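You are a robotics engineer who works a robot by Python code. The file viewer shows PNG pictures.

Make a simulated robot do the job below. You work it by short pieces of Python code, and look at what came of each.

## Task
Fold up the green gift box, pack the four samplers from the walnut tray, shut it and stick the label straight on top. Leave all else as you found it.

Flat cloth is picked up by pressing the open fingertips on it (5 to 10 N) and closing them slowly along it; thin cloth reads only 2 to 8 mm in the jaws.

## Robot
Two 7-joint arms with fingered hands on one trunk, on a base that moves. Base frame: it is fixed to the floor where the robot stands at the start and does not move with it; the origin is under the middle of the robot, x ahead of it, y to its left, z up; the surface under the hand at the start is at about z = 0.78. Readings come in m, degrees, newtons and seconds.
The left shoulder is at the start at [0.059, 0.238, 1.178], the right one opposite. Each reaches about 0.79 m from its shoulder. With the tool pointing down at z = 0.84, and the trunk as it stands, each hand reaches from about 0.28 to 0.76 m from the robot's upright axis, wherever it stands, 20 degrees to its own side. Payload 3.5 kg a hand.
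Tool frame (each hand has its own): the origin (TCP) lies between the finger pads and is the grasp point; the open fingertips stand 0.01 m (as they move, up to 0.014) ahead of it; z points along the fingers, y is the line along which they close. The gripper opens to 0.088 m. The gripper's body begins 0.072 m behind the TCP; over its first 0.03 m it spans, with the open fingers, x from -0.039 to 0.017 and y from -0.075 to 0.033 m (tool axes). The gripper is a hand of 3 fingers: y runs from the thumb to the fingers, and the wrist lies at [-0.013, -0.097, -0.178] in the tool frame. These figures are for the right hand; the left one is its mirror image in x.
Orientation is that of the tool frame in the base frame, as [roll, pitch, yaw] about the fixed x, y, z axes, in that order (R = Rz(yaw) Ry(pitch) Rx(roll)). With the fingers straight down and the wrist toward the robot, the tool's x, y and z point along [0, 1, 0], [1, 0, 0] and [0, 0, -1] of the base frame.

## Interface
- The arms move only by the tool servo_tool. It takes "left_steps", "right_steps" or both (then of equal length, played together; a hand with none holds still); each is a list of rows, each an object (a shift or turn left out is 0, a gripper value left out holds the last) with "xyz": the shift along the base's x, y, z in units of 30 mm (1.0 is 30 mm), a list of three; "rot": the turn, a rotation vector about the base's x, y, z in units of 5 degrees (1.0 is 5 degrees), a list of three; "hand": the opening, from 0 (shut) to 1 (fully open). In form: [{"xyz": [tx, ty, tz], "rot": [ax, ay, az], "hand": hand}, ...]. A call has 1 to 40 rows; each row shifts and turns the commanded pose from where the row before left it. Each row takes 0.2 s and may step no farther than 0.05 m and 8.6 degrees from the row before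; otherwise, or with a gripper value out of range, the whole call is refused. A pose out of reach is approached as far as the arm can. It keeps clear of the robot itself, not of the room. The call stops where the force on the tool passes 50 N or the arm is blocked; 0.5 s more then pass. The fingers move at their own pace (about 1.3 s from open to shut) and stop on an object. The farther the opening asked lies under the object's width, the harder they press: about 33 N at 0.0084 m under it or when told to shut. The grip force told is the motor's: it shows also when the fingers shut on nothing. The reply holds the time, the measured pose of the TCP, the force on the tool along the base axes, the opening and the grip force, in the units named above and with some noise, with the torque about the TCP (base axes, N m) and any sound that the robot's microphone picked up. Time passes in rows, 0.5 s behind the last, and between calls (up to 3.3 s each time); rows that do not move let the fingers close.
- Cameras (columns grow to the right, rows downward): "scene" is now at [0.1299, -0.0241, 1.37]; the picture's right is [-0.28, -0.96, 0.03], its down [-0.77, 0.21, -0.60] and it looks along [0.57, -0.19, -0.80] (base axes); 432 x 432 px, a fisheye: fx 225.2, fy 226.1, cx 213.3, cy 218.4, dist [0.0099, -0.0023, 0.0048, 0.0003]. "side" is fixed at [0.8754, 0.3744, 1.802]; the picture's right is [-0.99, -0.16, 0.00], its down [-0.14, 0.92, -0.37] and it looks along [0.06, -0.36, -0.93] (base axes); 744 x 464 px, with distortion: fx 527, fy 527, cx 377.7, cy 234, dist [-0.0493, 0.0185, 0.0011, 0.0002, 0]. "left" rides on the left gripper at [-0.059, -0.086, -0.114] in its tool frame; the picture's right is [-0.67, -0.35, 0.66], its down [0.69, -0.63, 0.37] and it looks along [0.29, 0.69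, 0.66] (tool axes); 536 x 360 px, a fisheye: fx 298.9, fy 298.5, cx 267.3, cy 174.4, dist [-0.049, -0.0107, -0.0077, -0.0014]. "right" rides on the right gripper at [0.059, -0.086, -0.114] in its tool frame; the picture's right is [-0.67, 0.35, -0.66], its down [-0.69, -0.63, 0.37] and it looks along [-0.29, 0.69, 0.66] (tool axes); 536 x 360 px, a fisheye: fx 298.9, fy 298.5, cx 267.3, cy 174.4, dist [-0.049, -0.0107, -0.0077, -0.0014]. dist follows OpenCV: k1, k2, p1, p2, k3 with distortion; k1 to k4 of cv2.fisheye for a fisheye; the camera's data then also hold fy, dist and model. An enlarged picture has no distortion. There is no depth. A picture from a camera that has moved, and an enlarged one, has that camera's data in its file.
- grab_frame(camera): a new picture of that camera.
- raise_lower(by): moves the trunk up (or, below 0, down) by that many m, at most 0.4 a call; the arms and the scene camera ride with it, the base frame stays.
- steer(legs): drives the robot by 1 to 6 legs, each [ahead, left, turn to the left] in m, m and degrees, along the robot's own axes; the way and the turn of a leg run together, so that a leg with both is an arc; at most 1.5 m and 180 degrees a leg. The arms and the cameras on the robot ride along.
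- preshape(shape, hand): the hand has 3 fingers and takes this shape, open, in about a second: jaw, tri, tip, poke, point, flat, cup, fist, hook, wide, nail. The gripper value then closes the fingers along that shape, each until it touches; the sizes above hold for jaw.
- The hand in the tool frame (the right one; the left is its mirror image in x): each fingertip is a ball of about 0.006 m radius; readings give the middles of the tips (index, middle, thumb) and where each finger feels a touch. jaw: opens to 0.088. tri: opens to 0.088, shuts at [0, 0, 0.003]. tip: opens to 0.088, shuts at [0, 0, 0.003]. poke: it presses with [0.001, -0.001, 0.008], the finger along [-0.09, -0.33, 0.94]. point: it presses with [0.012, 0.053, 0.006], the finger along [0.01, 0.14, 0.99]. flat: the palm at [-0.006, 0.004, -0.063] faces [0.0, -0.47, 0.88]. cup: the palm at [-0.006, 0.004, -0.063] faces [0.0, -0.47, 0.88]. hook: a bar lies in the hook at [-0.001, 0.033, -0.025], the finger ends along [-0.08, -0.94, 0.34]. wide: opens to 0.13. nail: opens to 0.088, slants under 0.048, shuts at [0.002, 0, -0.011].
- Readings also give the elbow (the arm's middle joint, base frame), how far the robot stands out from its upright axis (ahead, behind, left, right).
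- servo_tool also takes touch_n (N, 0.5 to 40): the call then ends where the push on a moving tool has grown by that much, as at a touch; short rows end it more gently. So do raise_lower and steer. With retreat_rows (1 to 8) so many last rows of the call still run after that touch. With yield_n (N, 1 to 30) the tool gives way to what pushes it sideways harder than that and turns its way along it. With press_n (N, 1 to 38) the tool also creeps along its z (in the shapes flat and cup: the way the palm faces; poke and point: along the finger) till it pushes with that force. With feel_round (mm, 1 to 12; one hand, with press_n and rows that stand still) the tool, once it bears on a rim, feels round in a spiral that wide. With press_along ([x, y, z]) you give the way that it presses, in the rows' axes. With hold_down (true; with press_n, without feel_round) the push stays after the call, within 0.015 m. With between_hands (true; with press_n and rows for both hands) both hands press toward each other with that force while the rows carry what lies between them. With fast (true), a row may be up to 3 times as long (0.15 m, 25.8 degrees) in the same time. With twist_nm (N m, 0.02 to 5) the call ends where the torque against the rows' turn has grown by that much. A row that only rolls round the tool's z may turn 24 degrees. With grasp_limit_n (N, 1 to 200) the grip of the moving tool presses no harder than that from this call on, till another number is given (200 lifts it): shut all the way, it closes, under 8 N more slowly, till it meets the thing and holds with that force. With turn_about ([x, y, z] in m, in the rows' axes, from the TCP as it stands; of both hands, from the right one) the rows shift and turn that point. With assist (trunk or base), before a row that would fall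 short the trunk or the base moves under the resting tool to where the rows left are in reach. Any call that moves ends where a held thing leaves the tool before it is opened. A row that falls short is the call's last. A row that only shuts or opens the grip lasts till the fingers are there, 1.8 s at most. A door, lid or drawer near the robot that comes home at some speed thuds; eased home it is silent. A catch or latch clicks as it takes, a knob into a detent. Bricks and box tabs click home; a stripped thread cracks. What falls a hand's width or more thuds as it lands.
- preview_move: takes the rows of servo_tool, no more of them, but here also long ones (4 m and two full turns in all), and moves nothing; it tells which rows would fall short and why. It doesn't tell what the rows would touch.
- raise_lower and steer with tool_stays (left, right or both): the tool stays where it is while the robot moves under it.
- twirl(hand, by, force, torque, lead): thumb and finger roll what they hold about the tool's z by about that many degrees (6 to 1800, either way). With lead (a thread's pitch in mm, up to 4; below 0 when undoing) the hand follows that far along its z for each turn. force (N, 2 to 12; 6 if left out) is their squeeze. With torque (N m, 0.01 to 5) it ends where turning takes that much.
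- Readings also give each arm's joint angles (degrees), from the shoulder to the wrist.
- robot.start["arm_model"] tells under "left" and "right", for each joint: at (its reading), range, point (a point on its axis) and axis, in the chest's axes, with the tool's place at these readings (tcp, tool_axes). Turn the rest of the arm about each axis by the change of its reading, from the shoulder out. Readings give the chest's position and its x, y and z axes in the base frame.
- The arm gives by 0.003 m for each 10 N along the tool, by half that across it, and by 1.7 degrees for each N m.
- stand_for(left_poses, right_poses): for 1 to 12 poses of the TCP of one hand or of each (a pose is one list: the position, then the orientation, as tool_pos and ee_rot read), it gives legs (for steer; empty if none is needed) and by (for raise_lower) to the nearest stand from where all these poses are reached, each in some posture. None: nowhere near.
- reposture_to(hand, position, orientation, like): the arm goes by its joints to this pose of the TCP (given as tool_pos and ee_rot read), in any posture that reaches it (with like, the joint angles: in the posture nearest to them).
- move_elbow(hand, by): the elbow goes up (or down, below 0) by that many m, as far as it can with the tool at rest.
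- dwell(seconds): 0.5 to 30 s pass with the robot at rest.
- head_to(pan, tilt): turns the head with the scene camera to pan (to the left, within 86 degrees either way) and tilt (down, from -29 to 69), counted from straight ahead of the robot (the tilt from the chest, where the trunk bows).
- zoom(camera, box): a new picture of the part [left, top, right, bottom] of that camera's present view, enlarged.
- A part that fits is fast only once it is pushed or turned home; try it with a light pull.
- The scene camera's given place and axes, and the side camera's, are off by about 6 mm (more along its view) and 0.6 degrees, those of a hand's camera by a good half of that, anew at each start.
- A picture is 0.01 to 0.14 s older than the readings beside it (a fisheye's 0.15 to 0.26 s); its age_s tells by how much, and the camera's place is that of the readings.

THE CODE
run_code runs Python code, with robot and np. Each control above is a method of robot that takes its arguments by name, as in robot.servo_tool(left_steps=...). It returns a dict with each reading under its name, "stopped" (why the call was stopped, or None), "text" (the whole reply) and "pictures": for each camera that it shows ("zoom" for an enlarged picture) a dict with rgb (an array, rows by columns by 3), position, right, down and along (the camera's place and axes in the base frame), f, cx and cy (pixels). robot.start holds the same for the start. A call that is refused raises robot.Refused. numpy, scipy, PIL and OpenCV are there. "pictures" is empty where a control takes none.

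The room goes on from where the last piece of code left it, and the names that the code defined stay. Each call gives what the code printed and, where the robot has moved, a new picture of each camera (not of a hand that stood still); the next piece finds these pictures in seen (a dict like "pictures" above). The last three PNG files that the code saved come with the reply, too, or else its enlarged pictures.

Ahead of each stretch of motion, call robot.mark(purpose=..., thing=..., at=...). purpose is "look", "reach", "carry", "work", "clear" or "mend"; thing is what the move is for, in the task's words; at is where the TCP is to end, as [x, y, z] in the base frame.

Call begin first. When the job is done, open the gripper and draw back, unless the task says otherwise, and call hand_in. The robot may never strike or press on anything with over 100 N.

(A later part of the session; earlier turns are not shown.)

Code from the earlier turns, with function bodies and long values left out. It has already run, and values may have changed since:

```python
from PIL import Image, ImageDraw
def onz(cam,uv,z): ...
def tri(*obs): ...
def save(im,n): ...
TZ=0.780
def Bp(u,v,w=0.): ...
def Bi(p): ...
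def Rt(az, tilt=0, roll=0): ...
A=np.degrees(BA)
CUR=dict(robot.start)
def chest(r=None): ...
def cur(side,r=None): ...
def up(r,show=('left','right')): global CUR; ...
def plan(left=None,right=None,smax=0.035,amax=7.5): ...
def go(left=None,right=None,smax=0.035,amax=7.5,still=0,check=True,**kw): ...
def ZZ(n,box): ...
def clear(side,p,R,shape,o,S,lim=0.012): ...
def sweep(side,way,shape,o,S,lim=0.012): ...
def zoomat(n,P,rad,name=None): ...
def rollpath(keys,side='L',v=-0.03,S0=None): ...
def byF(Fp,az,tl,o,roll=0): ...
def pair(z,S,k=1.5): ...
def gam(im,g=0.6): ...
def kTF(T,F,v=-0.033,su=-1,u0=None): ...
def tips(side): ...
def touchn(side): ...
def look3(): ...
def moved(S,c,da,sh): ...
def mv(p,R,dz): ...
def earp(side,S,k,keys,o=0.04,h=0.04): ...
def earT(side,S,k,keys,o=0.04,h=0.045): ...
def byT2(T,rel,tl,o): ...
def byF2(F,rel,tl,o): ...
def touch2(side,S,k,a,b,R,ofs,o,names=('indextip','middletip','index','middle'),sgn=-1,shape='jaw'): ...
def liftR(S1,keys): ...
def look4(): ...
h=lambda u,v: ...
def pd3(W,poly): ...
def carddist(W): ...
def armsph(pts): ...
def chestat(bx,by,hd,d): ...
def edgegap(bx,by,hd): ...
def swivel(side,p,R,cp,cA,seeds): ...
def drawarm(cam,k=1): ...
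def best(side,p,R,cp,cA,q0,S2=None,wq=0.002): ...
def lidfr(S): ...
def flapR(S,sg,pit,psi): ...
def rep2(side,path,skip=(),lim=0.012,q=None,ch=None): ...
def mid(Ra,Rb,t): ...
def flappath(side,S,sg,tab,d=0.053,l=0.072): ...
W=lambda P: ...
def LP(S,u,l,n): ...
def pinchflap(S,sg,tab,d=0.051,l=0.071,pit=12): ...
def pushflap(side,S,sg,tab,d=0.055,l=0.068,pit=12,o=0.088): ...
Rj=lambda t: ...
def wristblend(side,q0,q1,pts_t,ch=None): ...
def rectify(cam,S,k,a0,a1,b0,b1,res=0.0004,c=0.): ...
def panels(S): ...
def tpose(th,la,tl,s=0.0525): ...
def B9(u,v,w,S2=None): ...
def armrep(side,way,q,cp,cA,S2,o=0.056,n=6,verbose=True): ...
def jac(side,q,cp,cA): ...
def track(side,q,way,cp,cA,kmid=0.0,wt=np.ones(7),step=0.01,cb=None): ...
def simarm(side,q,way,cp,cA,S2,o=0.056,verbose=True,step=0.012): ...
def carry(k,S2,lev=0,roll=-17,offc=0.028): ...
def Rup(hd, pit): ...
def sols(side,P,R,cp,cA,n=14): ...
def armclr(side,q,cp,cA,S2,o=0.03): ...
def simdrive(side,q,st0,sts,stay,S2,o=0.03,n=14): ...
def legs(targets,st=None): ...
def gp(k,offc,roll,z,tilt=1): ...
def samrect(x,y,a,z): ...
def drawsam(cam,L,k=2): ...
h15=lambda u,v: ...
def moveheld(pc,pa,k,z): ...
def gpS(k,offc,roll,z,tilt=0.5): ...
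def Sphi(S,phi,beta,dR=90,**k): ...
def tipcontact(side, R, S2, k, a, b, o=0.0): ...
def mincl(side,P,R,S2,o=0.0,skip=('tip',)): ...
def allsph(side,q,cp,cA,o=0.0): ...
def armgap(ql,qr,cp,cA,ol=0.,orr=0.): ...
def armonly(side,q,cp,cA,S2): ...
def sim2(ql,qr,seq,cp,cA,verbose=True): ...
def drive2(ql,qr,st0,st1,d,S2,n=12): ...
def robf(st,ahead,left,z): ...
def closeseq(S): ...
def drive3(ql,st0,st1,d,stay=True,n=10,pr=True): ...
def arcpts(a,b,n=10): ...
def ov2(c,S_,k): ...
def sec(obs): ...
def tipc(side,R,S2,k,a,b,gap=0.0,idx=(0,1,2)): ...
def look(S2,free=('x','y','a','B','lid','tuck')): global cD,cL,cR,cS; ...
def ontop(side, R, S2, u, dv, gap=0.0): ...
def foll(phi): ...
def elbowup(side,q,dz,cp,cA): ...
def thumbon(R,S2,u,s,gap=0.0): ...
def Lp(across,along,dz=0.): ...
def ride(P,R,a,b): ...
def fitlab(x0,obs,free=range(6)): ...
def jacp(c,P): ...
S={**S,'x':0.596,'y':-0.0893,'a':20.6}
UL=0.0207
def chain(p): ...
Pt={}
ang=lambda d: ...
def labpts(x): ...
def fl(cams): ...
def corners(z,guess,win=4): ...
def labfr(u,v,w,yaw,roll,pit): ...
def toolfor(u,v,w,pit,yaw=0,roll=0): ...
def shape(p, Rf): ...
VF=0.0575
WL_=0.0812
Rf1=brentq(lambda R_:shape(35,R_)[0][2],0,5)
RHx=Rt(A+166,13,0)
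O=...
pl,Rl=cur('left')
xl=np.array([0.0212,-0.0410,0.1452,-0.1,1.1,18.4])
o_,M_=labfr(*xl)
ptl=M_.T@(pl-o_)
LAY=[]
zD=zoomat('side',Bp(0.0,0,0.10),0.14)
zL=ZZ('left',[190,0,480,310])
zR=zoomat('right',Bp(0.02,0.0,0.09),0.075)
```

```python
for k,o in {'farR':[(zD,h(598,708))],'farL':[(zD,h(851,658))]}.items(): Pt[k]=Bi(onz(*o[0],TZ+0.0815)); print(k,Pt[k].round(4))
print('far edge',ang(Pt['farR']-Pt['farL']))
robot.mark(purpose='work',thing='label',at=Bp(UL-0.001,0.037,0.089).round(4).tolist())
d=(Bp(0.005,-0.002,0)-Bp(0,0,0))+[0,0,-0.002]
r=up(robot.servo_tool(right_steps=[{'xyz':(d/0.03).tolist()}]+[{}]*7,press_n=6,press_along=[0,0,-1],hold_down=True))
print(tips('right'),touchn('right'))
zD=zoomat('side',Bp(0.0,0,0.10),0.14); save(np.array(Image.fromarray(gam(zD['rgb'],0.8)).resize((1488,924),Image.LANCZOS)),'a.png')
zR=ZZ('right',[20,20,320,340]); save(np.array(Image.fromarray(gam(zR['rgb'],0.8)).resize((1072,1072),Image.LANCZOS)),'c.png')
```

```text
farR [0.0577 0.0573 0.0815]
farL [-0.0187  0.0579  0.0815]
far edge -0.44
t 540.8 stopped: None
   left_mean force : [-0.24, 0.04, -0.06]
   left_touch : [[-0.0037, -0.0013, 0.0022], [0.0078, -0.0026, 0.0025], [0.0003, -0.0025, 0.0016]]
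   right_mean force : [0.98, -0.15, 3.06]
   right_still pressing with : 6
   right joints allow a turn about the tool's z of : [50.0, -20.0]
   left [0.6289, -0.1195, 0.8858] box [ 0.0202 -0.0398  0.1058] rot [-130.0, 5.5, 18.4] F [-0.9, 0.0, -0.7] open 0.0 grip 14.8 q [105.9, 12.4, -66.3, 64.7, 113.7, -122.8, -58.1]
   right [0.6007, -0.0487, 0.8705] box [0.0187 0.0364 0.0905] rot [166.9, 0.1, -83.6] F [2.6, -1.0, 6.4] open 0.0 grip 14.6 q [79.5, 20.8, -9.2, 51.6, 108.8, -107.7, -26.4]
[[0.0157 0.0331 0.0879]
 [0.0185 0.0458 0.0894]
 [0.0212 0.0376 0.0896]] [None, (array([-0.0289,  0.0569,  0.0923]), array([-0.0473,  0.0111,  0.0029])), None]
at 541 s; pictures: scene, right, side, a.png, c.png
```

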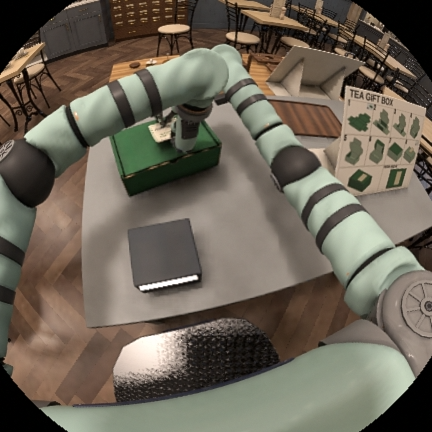

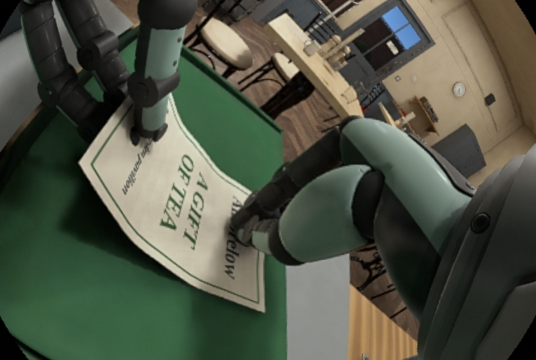

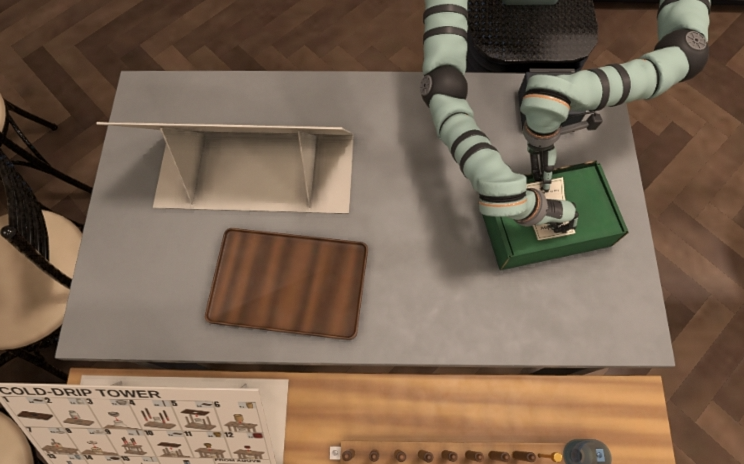

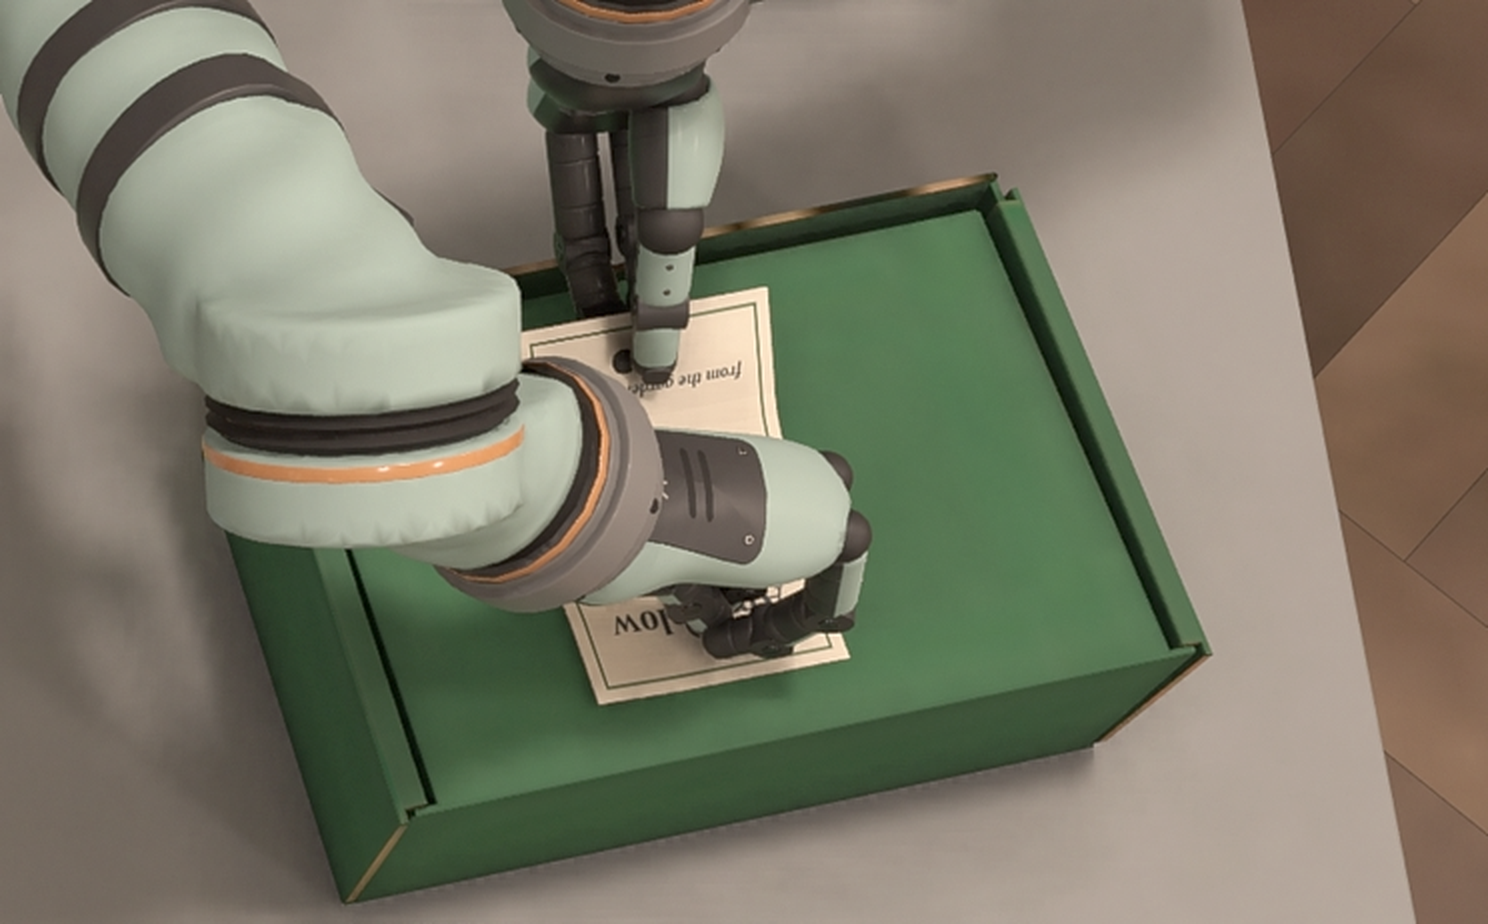

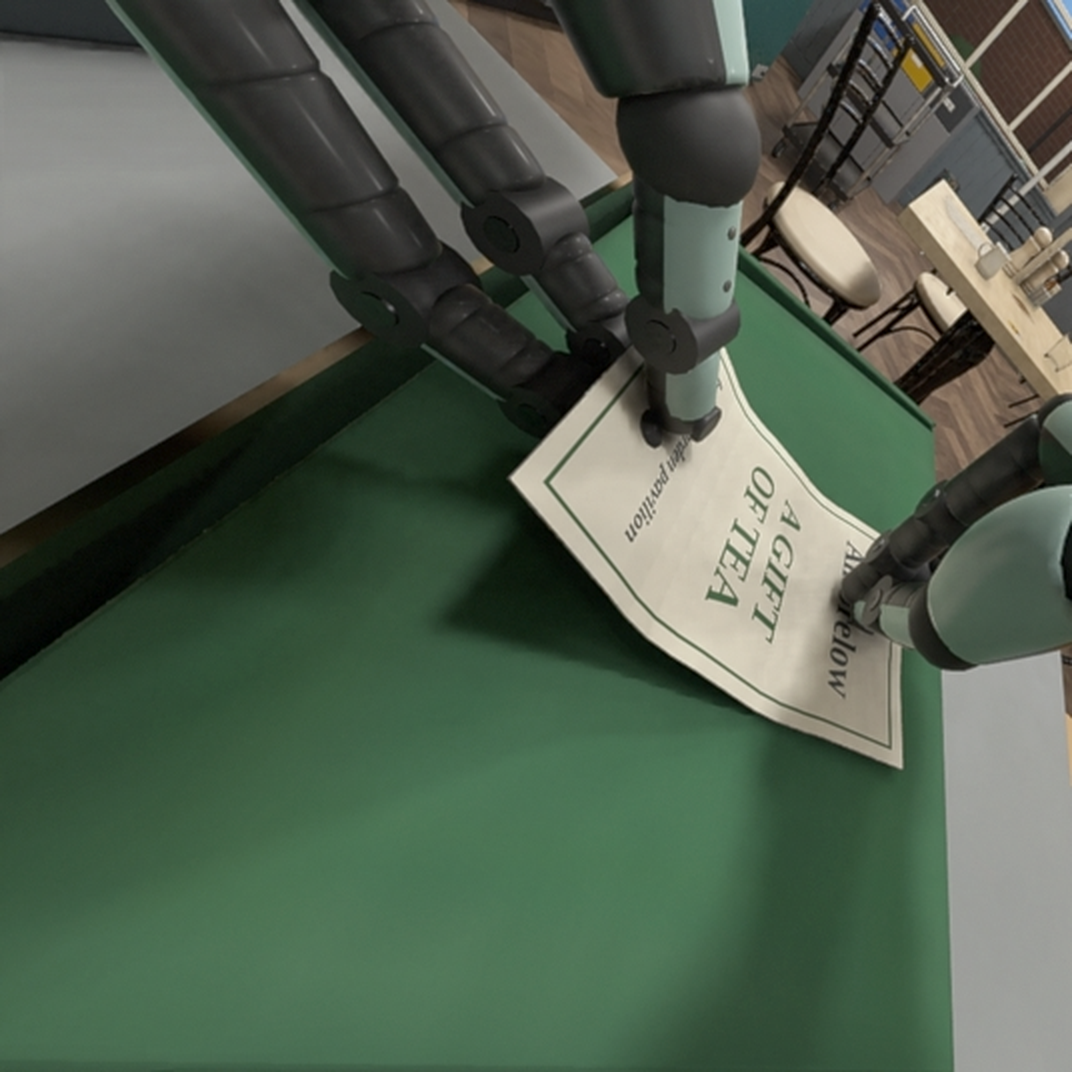

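```python
pl,Rl=cur('left'); b=Bi(pl); cp,cA=chest(); ql=np.array(CUR['left_joint angles']); qr=np.array(CUR['right_joint angles'])
o1=0.016/0.088
Rend=Rup(A+72,40)
WLo=[(Bp(b[0],b[1]-0.001,b[2]+0.0008),Rl,o1,1.2),(Bp(b[0],b[1]-0.008,b[2]+0.003),Rl,o1,1),(Bp(b[0]-0.002,b[1]-0.04,b[2]+0.016),Rl,o1,2.2),(Bp(-0.03,-0.125,0.16),mid(Rl,Rend,0.35),1.0),(Bp(-0.17,-0.12,0.23),Rend,1.0)]
sweep('left',WLo[:4],'jaw',0.016,S,0.015); sweep('left',[WLo[3],WLo[4]],'jaw',0.0,S,0.0); print(clear('left',*WLo[3][:2],'jaw',0.088,S,0.05),clear('left',*WLo[4][:2],'jaw',0.088,S,0.12))
q1,q2=sim2(ql,qr,[('o%d'%i,w[:2],None,S) for i,w in enumerate(WLo)],cp,cA)
pr,Rr=cur('right')
sim2(q1,q2,[('p2',None,(Bp(UL-0.002,-0.002,0.09),Rr),S),('p3',None,(Bp(UL-0.002,-0.04,0.089),Rr),S),('end',None,(Bp(0.15,-0.09,0.24),Rt(A+150,20,0)),S)],cp,cA)
st=plan(WLo,None,0.03,6); print(len(st['left_steps'])); 
for s_ in st['left_steps']: print(np.round(np.array(s_['xyz'])*30,1),round(s_['hand'],2))
print(robot.preview_move(**st)['text'][:200])
```

```text
left {'index/F': (9, np.float64(0.0)), 'middle/F': (8, np.float64(0.0)), 'index/lid': (9, np.float64(0.0)), 'indextip/lid': (7, np.float64(0.0)), 'middle/lid': (8, np.float64(0.0)), 'middletip/lid': (5, np.float64(0.0)), 'index/tuck': (9, np.float64(0.0)), 'indextip/tuck': (14, np.float64(0.0)), 'middle/tuck': (8, np.float64(0.0)), 'middletip/tuck': (13, np.float64(0.0))}
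left {}
{} {('middletip', 'disp'): np.float64(0.11970924052574863)}
o0      | l [106, 12, -66, 64, 113, -123, -59] e[0.44, -0.34, 1.05] [297, 118, 154, 193] gap 0.044
o1      | l [106, 12, -67, 66, 114, -123, -57] e[0.44, -0.34, 1.05] [296, 119, 155, 194] gap 0.049
o2      | l [108, 15, -68, 74, 120, -125, -49] e[0.43, -0.34, 1.06] [297, 132, 157, 202] gap 0.061
o3      | l [110, 27, -67, 97, 129, -126, -41] e[0.37, -0.34, 1.09] [316, 157, 157, 218] gap 0.135
o4      | l [106, 57, -54, 120, 143, -128, -54] e[0.23, -0.41, 1.12] [391, 206, 180, 239] gap 0.224
p2      | r [71, 23, -10, 68, 111, -109, -17] e[0.88, -0.29, 0.91] [131, 82, 167, 77] gap 0.203
p3      | r [65, 26, -11, 82, 113, -110, -10] e[0.9, -0.3, 0.88] [112, 86, 178, 53] gap 0.186
end     | r [64, 50, 2, 94, 131, -111, 9] e[1.02, -0.31, 0.95] [59, 100, 191, 56] gap 0.283
13
[ 0.3 -0.7  0.6] 0.18
[ 1.7 -4.6  1.7] 0.18
[  3.4 -10.6   4.3] 0.18
[  4.  -13.    5.5] 0.18
[ -0.4 -15.6   8.1] 0.18
[-10.7 -21.8  14.1] 1.0
[-10.7 -21.8  14.1] 1.0
[-18.3 -13.8  13.2] 1.0
[-23.8  -8.   12.5] 1.0
[-23.8  -8.   12.5] 1.0
[-23.8  -8.   12.5] 1.0
[-23.8  -8.   12.5] 1.0
[-23.8  -8.   12.5] 1.0
every row is in reach
left fingertips at the last pose, as now bent (base frame): [[0.475, -0.26, 1.007], [0.486, -0.259, 1.007], [0.478, -0.255, 1.014]]
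at 541 s; pictures: scene, side
```

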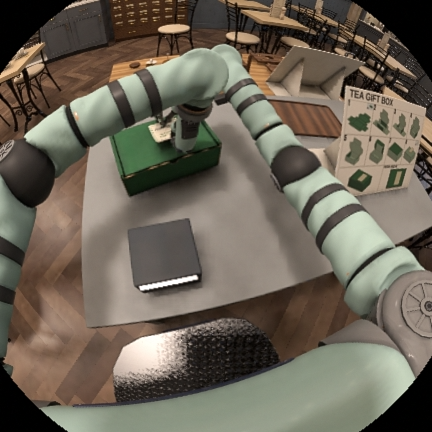

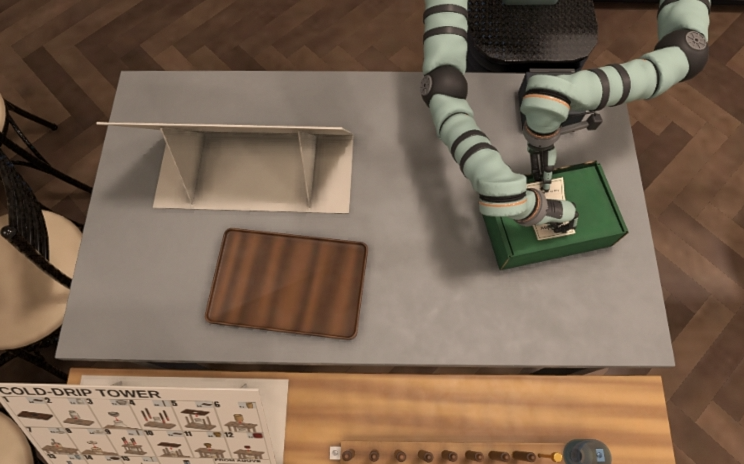

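```python
WLo=[(Bp(b[0],b[1]-0.001,b[2]+0.001),Rl,o1,2.0),(Bp(b[0],b[1]-0.008,b[2]+0.0035),Rl,o1,1),(Bp(b[0]-0.002,b[1]-0.04,b[2]+0.016),Rl,o1,2.2),(Bp(-0.03,-0.125,0.16),mid(Rl,Rend,0.35),1.0),(Bp(-0.17,-0.12,0.22),Rend,1.0)]
robot.mark(purpose='clear',thing='label',at=WLo[-1][0].round(4).tolist())
r=go(left=WLo,smax=0.03,amax=6)
print(CUR['right_force'],Bi(CUR['right_tool_pos']).round(4))
zD=zoomat('side',Bp(0.0,0,0.10),0.14); save(np.array(Image.fromarray(gam(zD['rgb'],0.8)).resize((1488,924),Image.LANCZOS)),'a.png')
zS=zoomat('scene',Bp(0.0,0,0.08),0.14); save(np.array(Image.fromarray(gam(zS['rgb'],0.8)).resize((864,864),Image.LANCZOS)),'b.png')
zR=ZZ('right',[20,20,320,340]); save(np.array(Image.fromarray(gam(zR['rgb'],0.8)).resize((1072,1072),Image.LANCZOS)),'c.png')
```

```text
t 545.2 stopped: None
   right_still pressing with : 6
   left joints allow a turn about the tool's z of : [130.0, -110.0]
   left [0.4776, -0.2632, 1.0006] box [-0.172  -0.1211  0.2206] rot [-129.9, 0.0, 2.7] F [-0.3, -0.3, -1.0] open 0.081 grip 0.1 q [105.3, 57.4, -54.9, 121.4, 141.3, -126.3, -54.4]
[1.0, -0.2, 4.1] [0.0176 0.0372 0.0905]
at 547 s; pictures: scene, left, side, a.png, b.png, c.png
```

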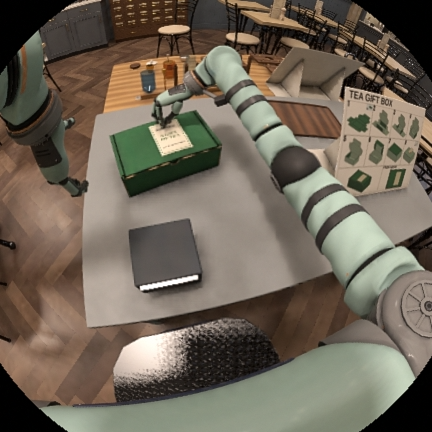

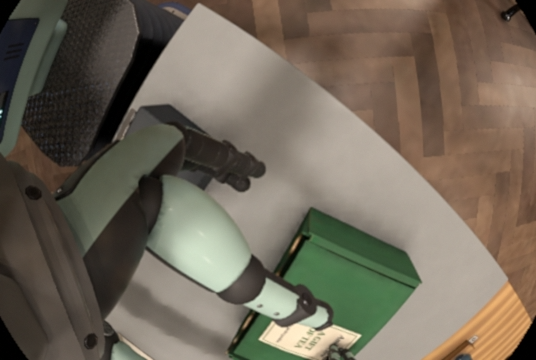

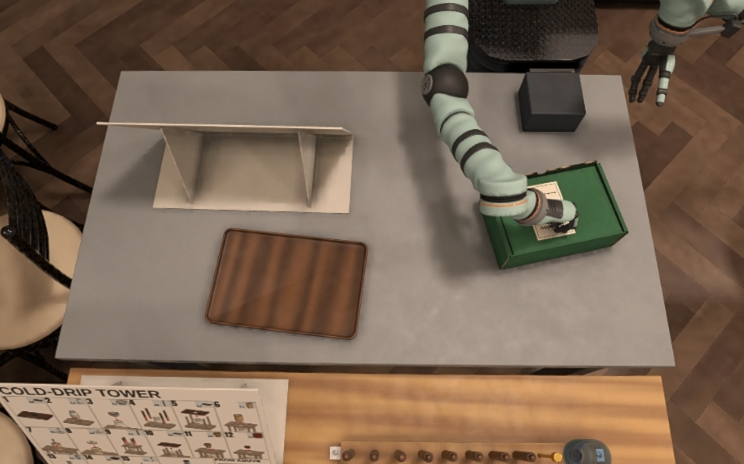

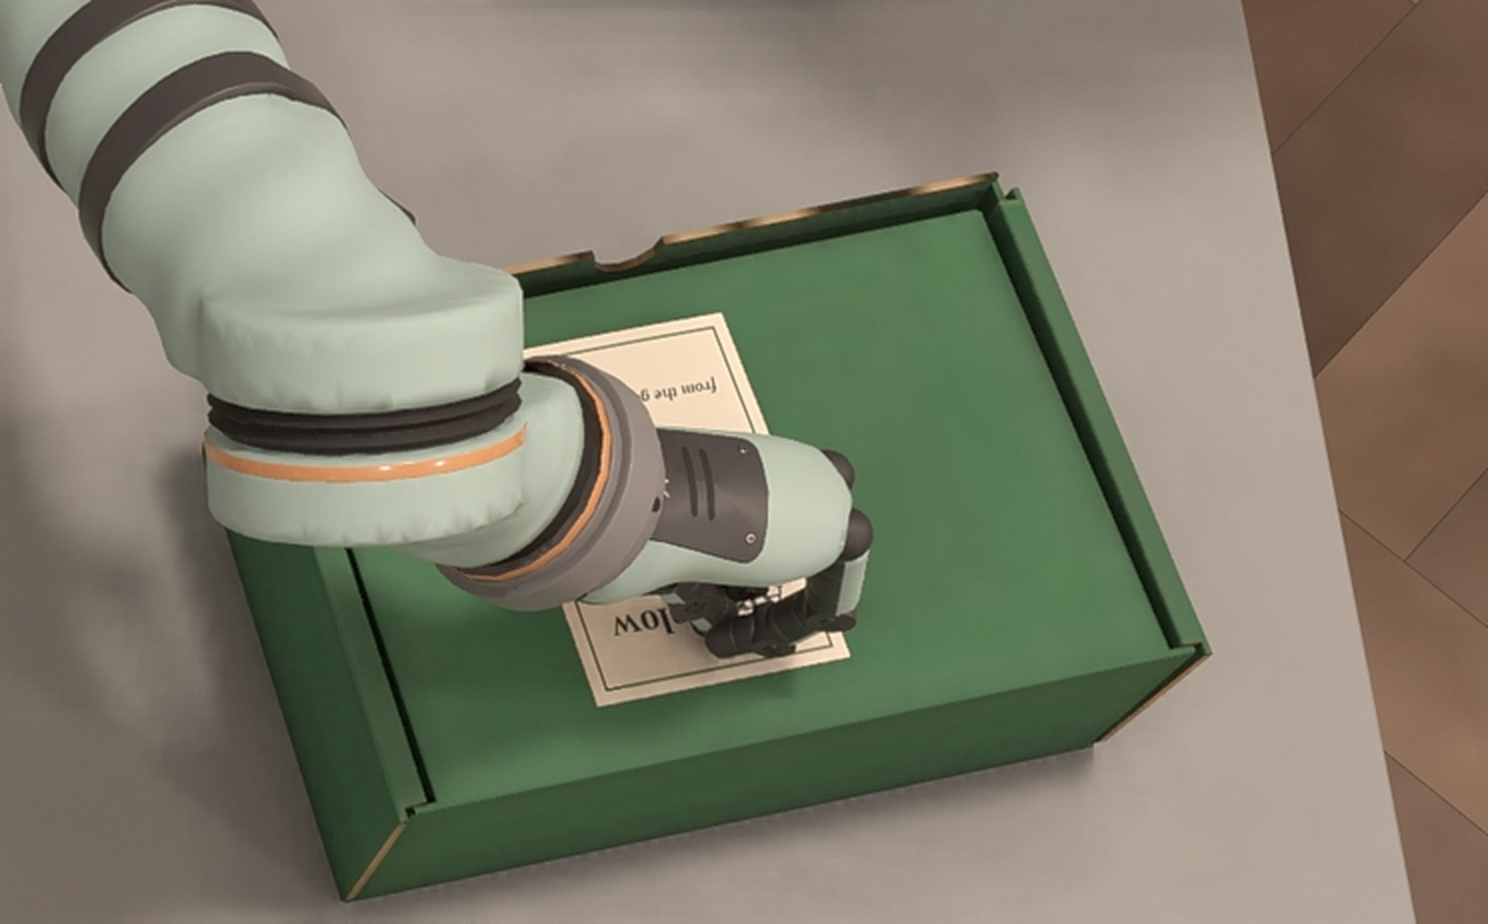

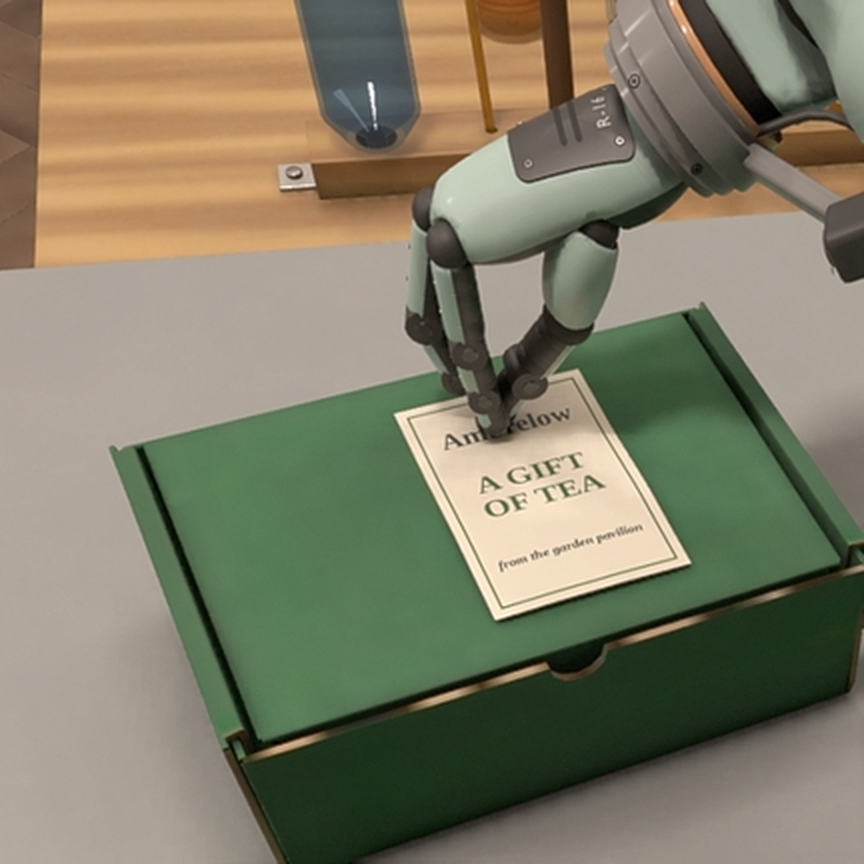

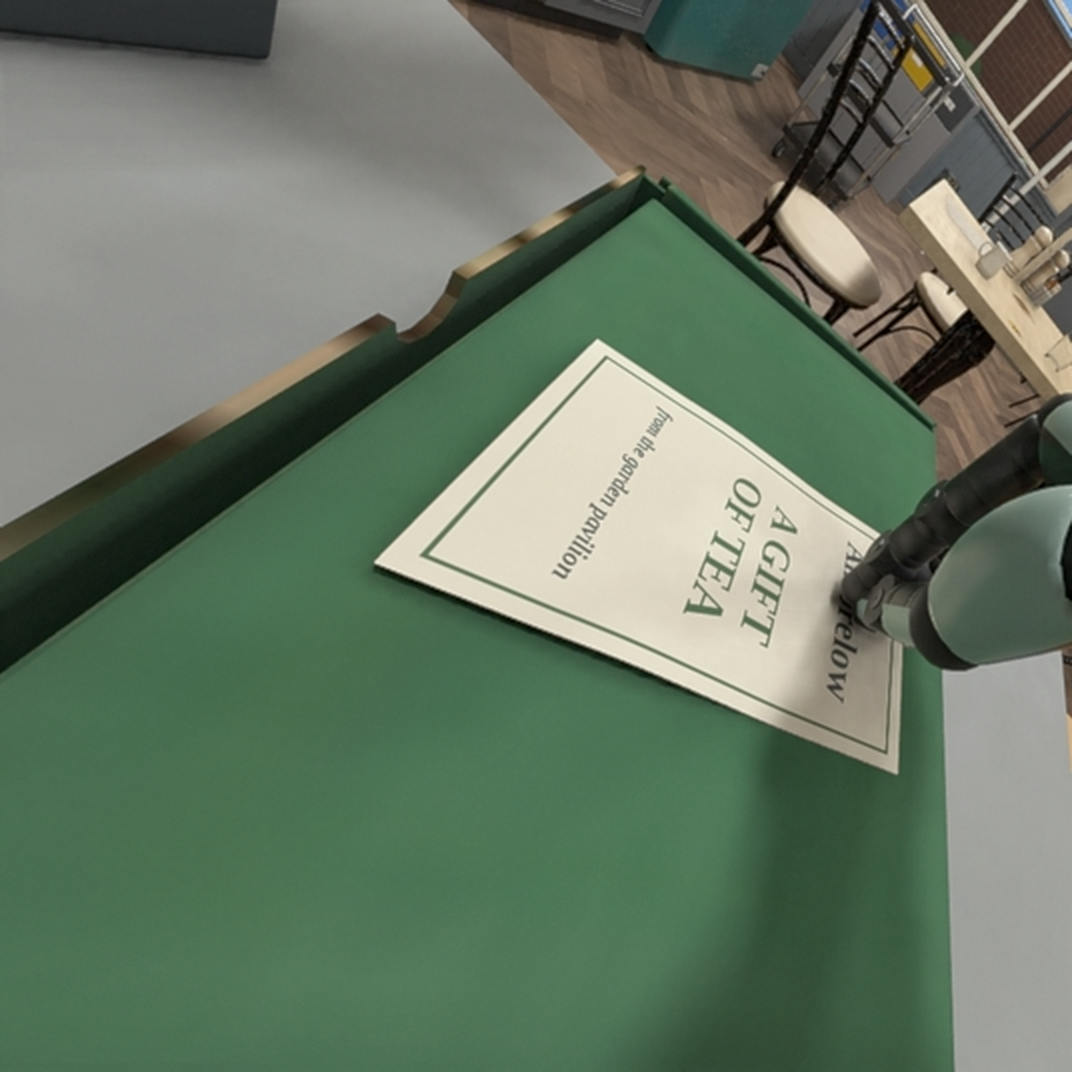

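```python
print(CUR['right_elbow'],CUR['right_joint angles'])
cp,cA=chest(); ql=np.array(CUR['left_joint angles']); qr=np.array(CUR['right_joint angles']); pr,Rr=cur('right')
R2=Rt(A+166,6,0); R3=Rt(A+166,0,0)
q1,q2=sim2(ql,qr,[('h2',None,(Bp(UL,0.015,0.10),mid(Rr,R2,0.6)),S),('p2',None,(Bp(UL,-0.001,0.089),R2),S),('h3',None,(Bp(UL,-0.025,0.10),mid(R2,R3,0.6)),S),('p3',None,(Bp(UL,-0.04,0.088),R3),S)],cp,cA)
for P,R in [(Bp(0.05,-0.10,0.24),R3),(Bp(0.08,-0.10,0.24),Rt(A+175,-5,0)),(Bp(0.10,-0.08,0.24),Rt(A+180,0,0)),(Bp(0.03,-0.12,0.24),Rt(A+180,0,0)),(Bp(0.10,-0.12,0.25),Rt(A+185,-5,0))]:
    print(Bi(P).round(2)); sim2(q1,q2,[('up',None,(Bp(UL+0.003,-0.045,0.125),R3),S),('end',None,(P,R),S)],cp,cA)
```

```text
[0.8477, -0.2736, 0.9469] [79.2, 20.7, -9.2, 51.5, 108.6, -107.5, -26.7]
h2      | r [77, 23, -12, 60, 110, -111, -18] e[0.86, -0.28, 0.94] [145, 87, 165, 107] gap 0.211
p2      | r [74, 24, -14, 66, 110, -113, -14] e[0.87, -0.28, 0.93] [138, 89, 170, 94] gap 0.203
h3      | r [73, 26, -17, 75, 113, -116, -5] e[0.88, -0.28, 0.92] [126, 96, 176, 93] gap 0.185
p3      | r [71, 27, -18, 80, 112, -117, -2] e[0.89, -0.29, 0.91] [119, 101, 181, 83] gap 0.181
[ 0.05 -0.1   0.24]
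up      | r [74, 30, -19, 81, 118, -119, 3] e[0.9, -0.28, 0.94] [115, 114, 190, 94] gap 0.171
end     | r [83, 44, -21, 91, 139, -125, 19] e[0.95, -0.27, 1.01] [101, 143, 209, 113] gap 0.176
[ 0.08 -0.1   0.24]
up      | r [74, 30, -19, 81, 118, -119, 3] e[0.9, -0.28, 0.94] [115, 114, 190, 94] gap 0.171
end     | r [87, 47, -25, 85, 149, -133, 12] e[0.96, -0.27, 1.03] [103, 144, 211, 116] gap 0.201
[ 0.1  -0.08  0.24]
up      | r [74, 30, -19, 81, 118, -119, 3] e[0.9, -0.28, 0.94] [115, 114, 190, 94] gap 0.171
end     | r [87, 46, -23, 75, 153, -137, 3] e[0.95, -0.26, 1.03] [98, 142, 209, 115] gap 0.226
[ 0.03 -0.12  0.24]
up      | r [74, 30, -19, 81, 118, -119, 3] e[0.9, -0.28, 0.94] [115, 114, 190, 94] gap 0.171
end     | r [85, 43, -23, 90, 148, -128, 13] e[0.94, -0.26, 1.01] [105, 140, 208, 113] gap 0.154
[ 0.1  -0.12  0.25]
up      | r [74, 30, -19, 81, 118, -119, 3] e[0.9, -0.28, 0.94] [115, 114, 190, 94] gap 0.171
end     | r [88, 52, -27, 85, 161, -138, 7] e[0.97, -0.27, 1.04] [100, 141, 209, 114] gap 0.221
at 547 s; pictures: none, as the robot has not moved
```

```python
def hop_press(v0,v1,Ra,Rb,w1):
    robot.mark(purpose='work',thing='label',at=Bp(UL,v1,w1-0.003).round(4).tolist())
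    r=go(right=[(Bp(UL-0.001,v0-0.001,0.0975),Ra,None,1),(Bp(UL,(v0+v1)/2,0.101),mid(Ra,Rb,0.5),None,1),(Bp(UL,v1+0.001,0.098),Rb,None,1),(Bp(UL,v1,w1),Rb,None,1)],smax=0.03,amax=6)
    if r['stopped']: return r
    r=up(robot.servo_tool(right_steps=[{}]*7,press_n=8,press_along=[0,0,-1]),['right']); print(tips('right')); return r
r=hop_press(0.037,-0.001,Rr,R2,0.0915)
zS=zoomat('scene',Bp(0.0,0,0.08),0.14); save(np.array(Image.fromarray(gam(zS['rgb'],0.8)).resize((864,864),Image.LANCZOS)),'b.png')
zR=ZZ('right',[20,20,340,355]); save(np.array(Image.fromarray(gam(zR['rgb'],0.8)).resize((1072,1072),Image.LANCZOS)),'c.png')
```

```text
t 548.7 stopped: None
   right joints allow a turn about the tool's z of : [160.0, -40.0]
   right [0.6163, -0.0828, 0.87] box [ 0.0213 -0.0011  0.09  ] rot [173.8, 0.1, -83.3] F [-0.2, 0.8, 2.1] open 0.0 grip 15.2 q [74.1, 24.2, -14.1, 67.5, 110.3, -112.7, -13.4]
t 550.3 stopped: None
   left_mean force : [-0.04, 0.03, -0.21]
   right_mean force : [-0.69, 0.73, 7.11]
   right joints allow a turn about the tool's z of : [160.0, -40.0]
   right [0.6164, -0.0828, 0.8698] box [ 0.0214 -0.0011  0.0898] rot [173.7, 0.2, -83.3] F [-0.9, 0.7, 8.0] open 0.0 grip 15.1 q [74.1, 24.2, -14.0, 67.2, 110.3, -112.6, -13.7]
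[[ 0.0188 -0.0045  0.087 ]
 [ 0.022   0.0085  0.0877]
 [ 0.0222  0.0012  0.0894]]
at 551 s; pictures: scene, right, side, b.png, c.png
```

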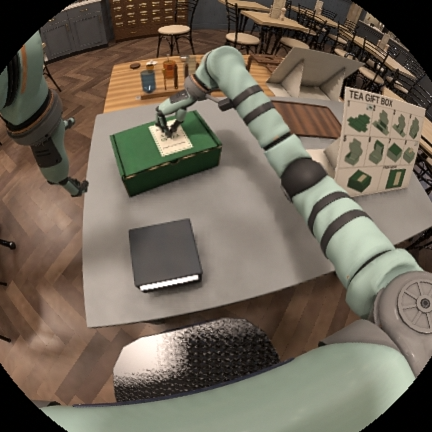

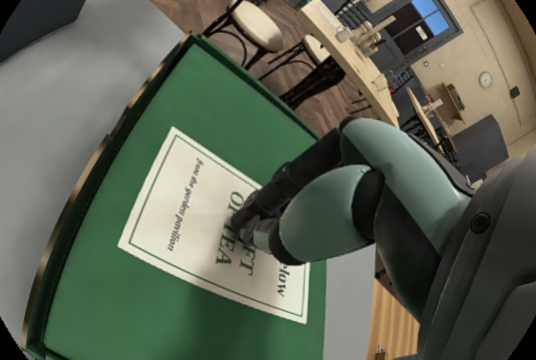

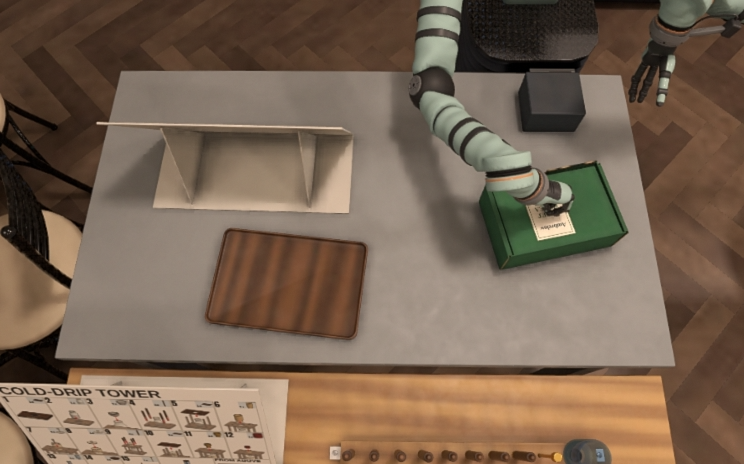

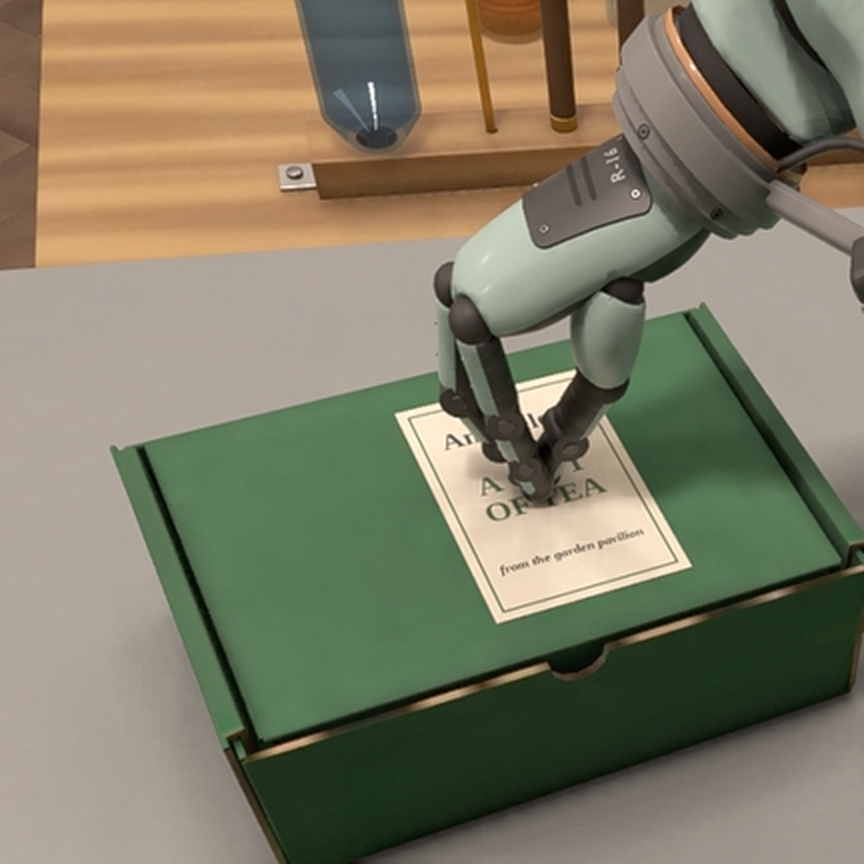

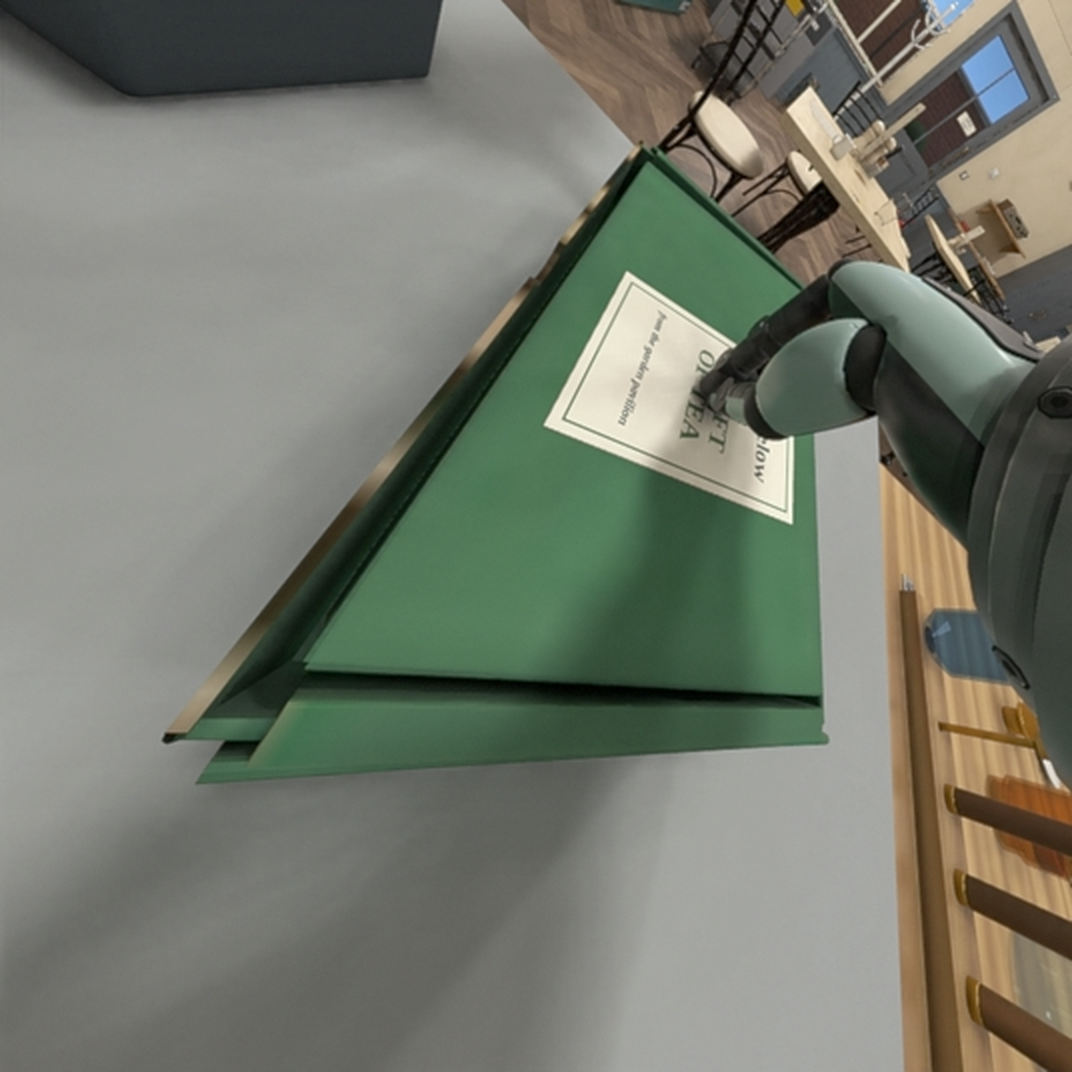

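```python
r=hop_press(-0.001,-0.039,R2,R3,0.0912)
zS=zoomat('scene',Bp(0.0,0,0.08),0.14); save(np.array(Image.fromarray(gam(zS['rgb'],0.8)).resize((864,864),Image.LANCZOS)),'b.png')
zR=zoomat('right',Bp(0.04,-0.01,0.081),0.06); save(np.array(Image.fromarray(gam(zR['rgb'],0.8)).resize((1072,1072),Image.LANCZOS)),'c.png')
print(CUR['right_elbow'])
```

```text
t 552.4 stopped: None
   right joints allow a turn about the tool's z of : [110.0, -60.0]
   right [0.63, -0.1166, 0.8679] box [ 0.0222 -0.0375  0.0879] rot [179.7, 0.0, -83.4] F [0.1, -1.0, 3.7] open 0.0 grip 15.3 q [71.1, 28.2, -19.1, 80.1, 112.8, -116.1, -2.2]
t 554.4 stopped: None
   left_mean force : [-0.05, -0.03, 0.04]
   right_mean force : [-1.02, 1.63, 7.59]
   right joints allow a turn about the tool's z of : [110.0, -60.0]
   right [0.6296, -0.1168, 0.8678] box [ 0.0218 -0.0376  0.0878] rot [-179.9, -0.1, -83.5] F [-1.5, 2.1, 6.4] open 0.0 grip 15.0 q [71.3, 28.2, -19.4, 79.8, 112.9, -116.2, -2.1]
[[ 0.0196 -0.0418  0.0842]
 [ 0.0226 -0.0281  0.0855]
 [ 0.0237 -0.0353  0.0868]]
[0.8964, -0.2876, 0.9195]
at 555 s; pictures: scene, right, side, b.png, c.png
```

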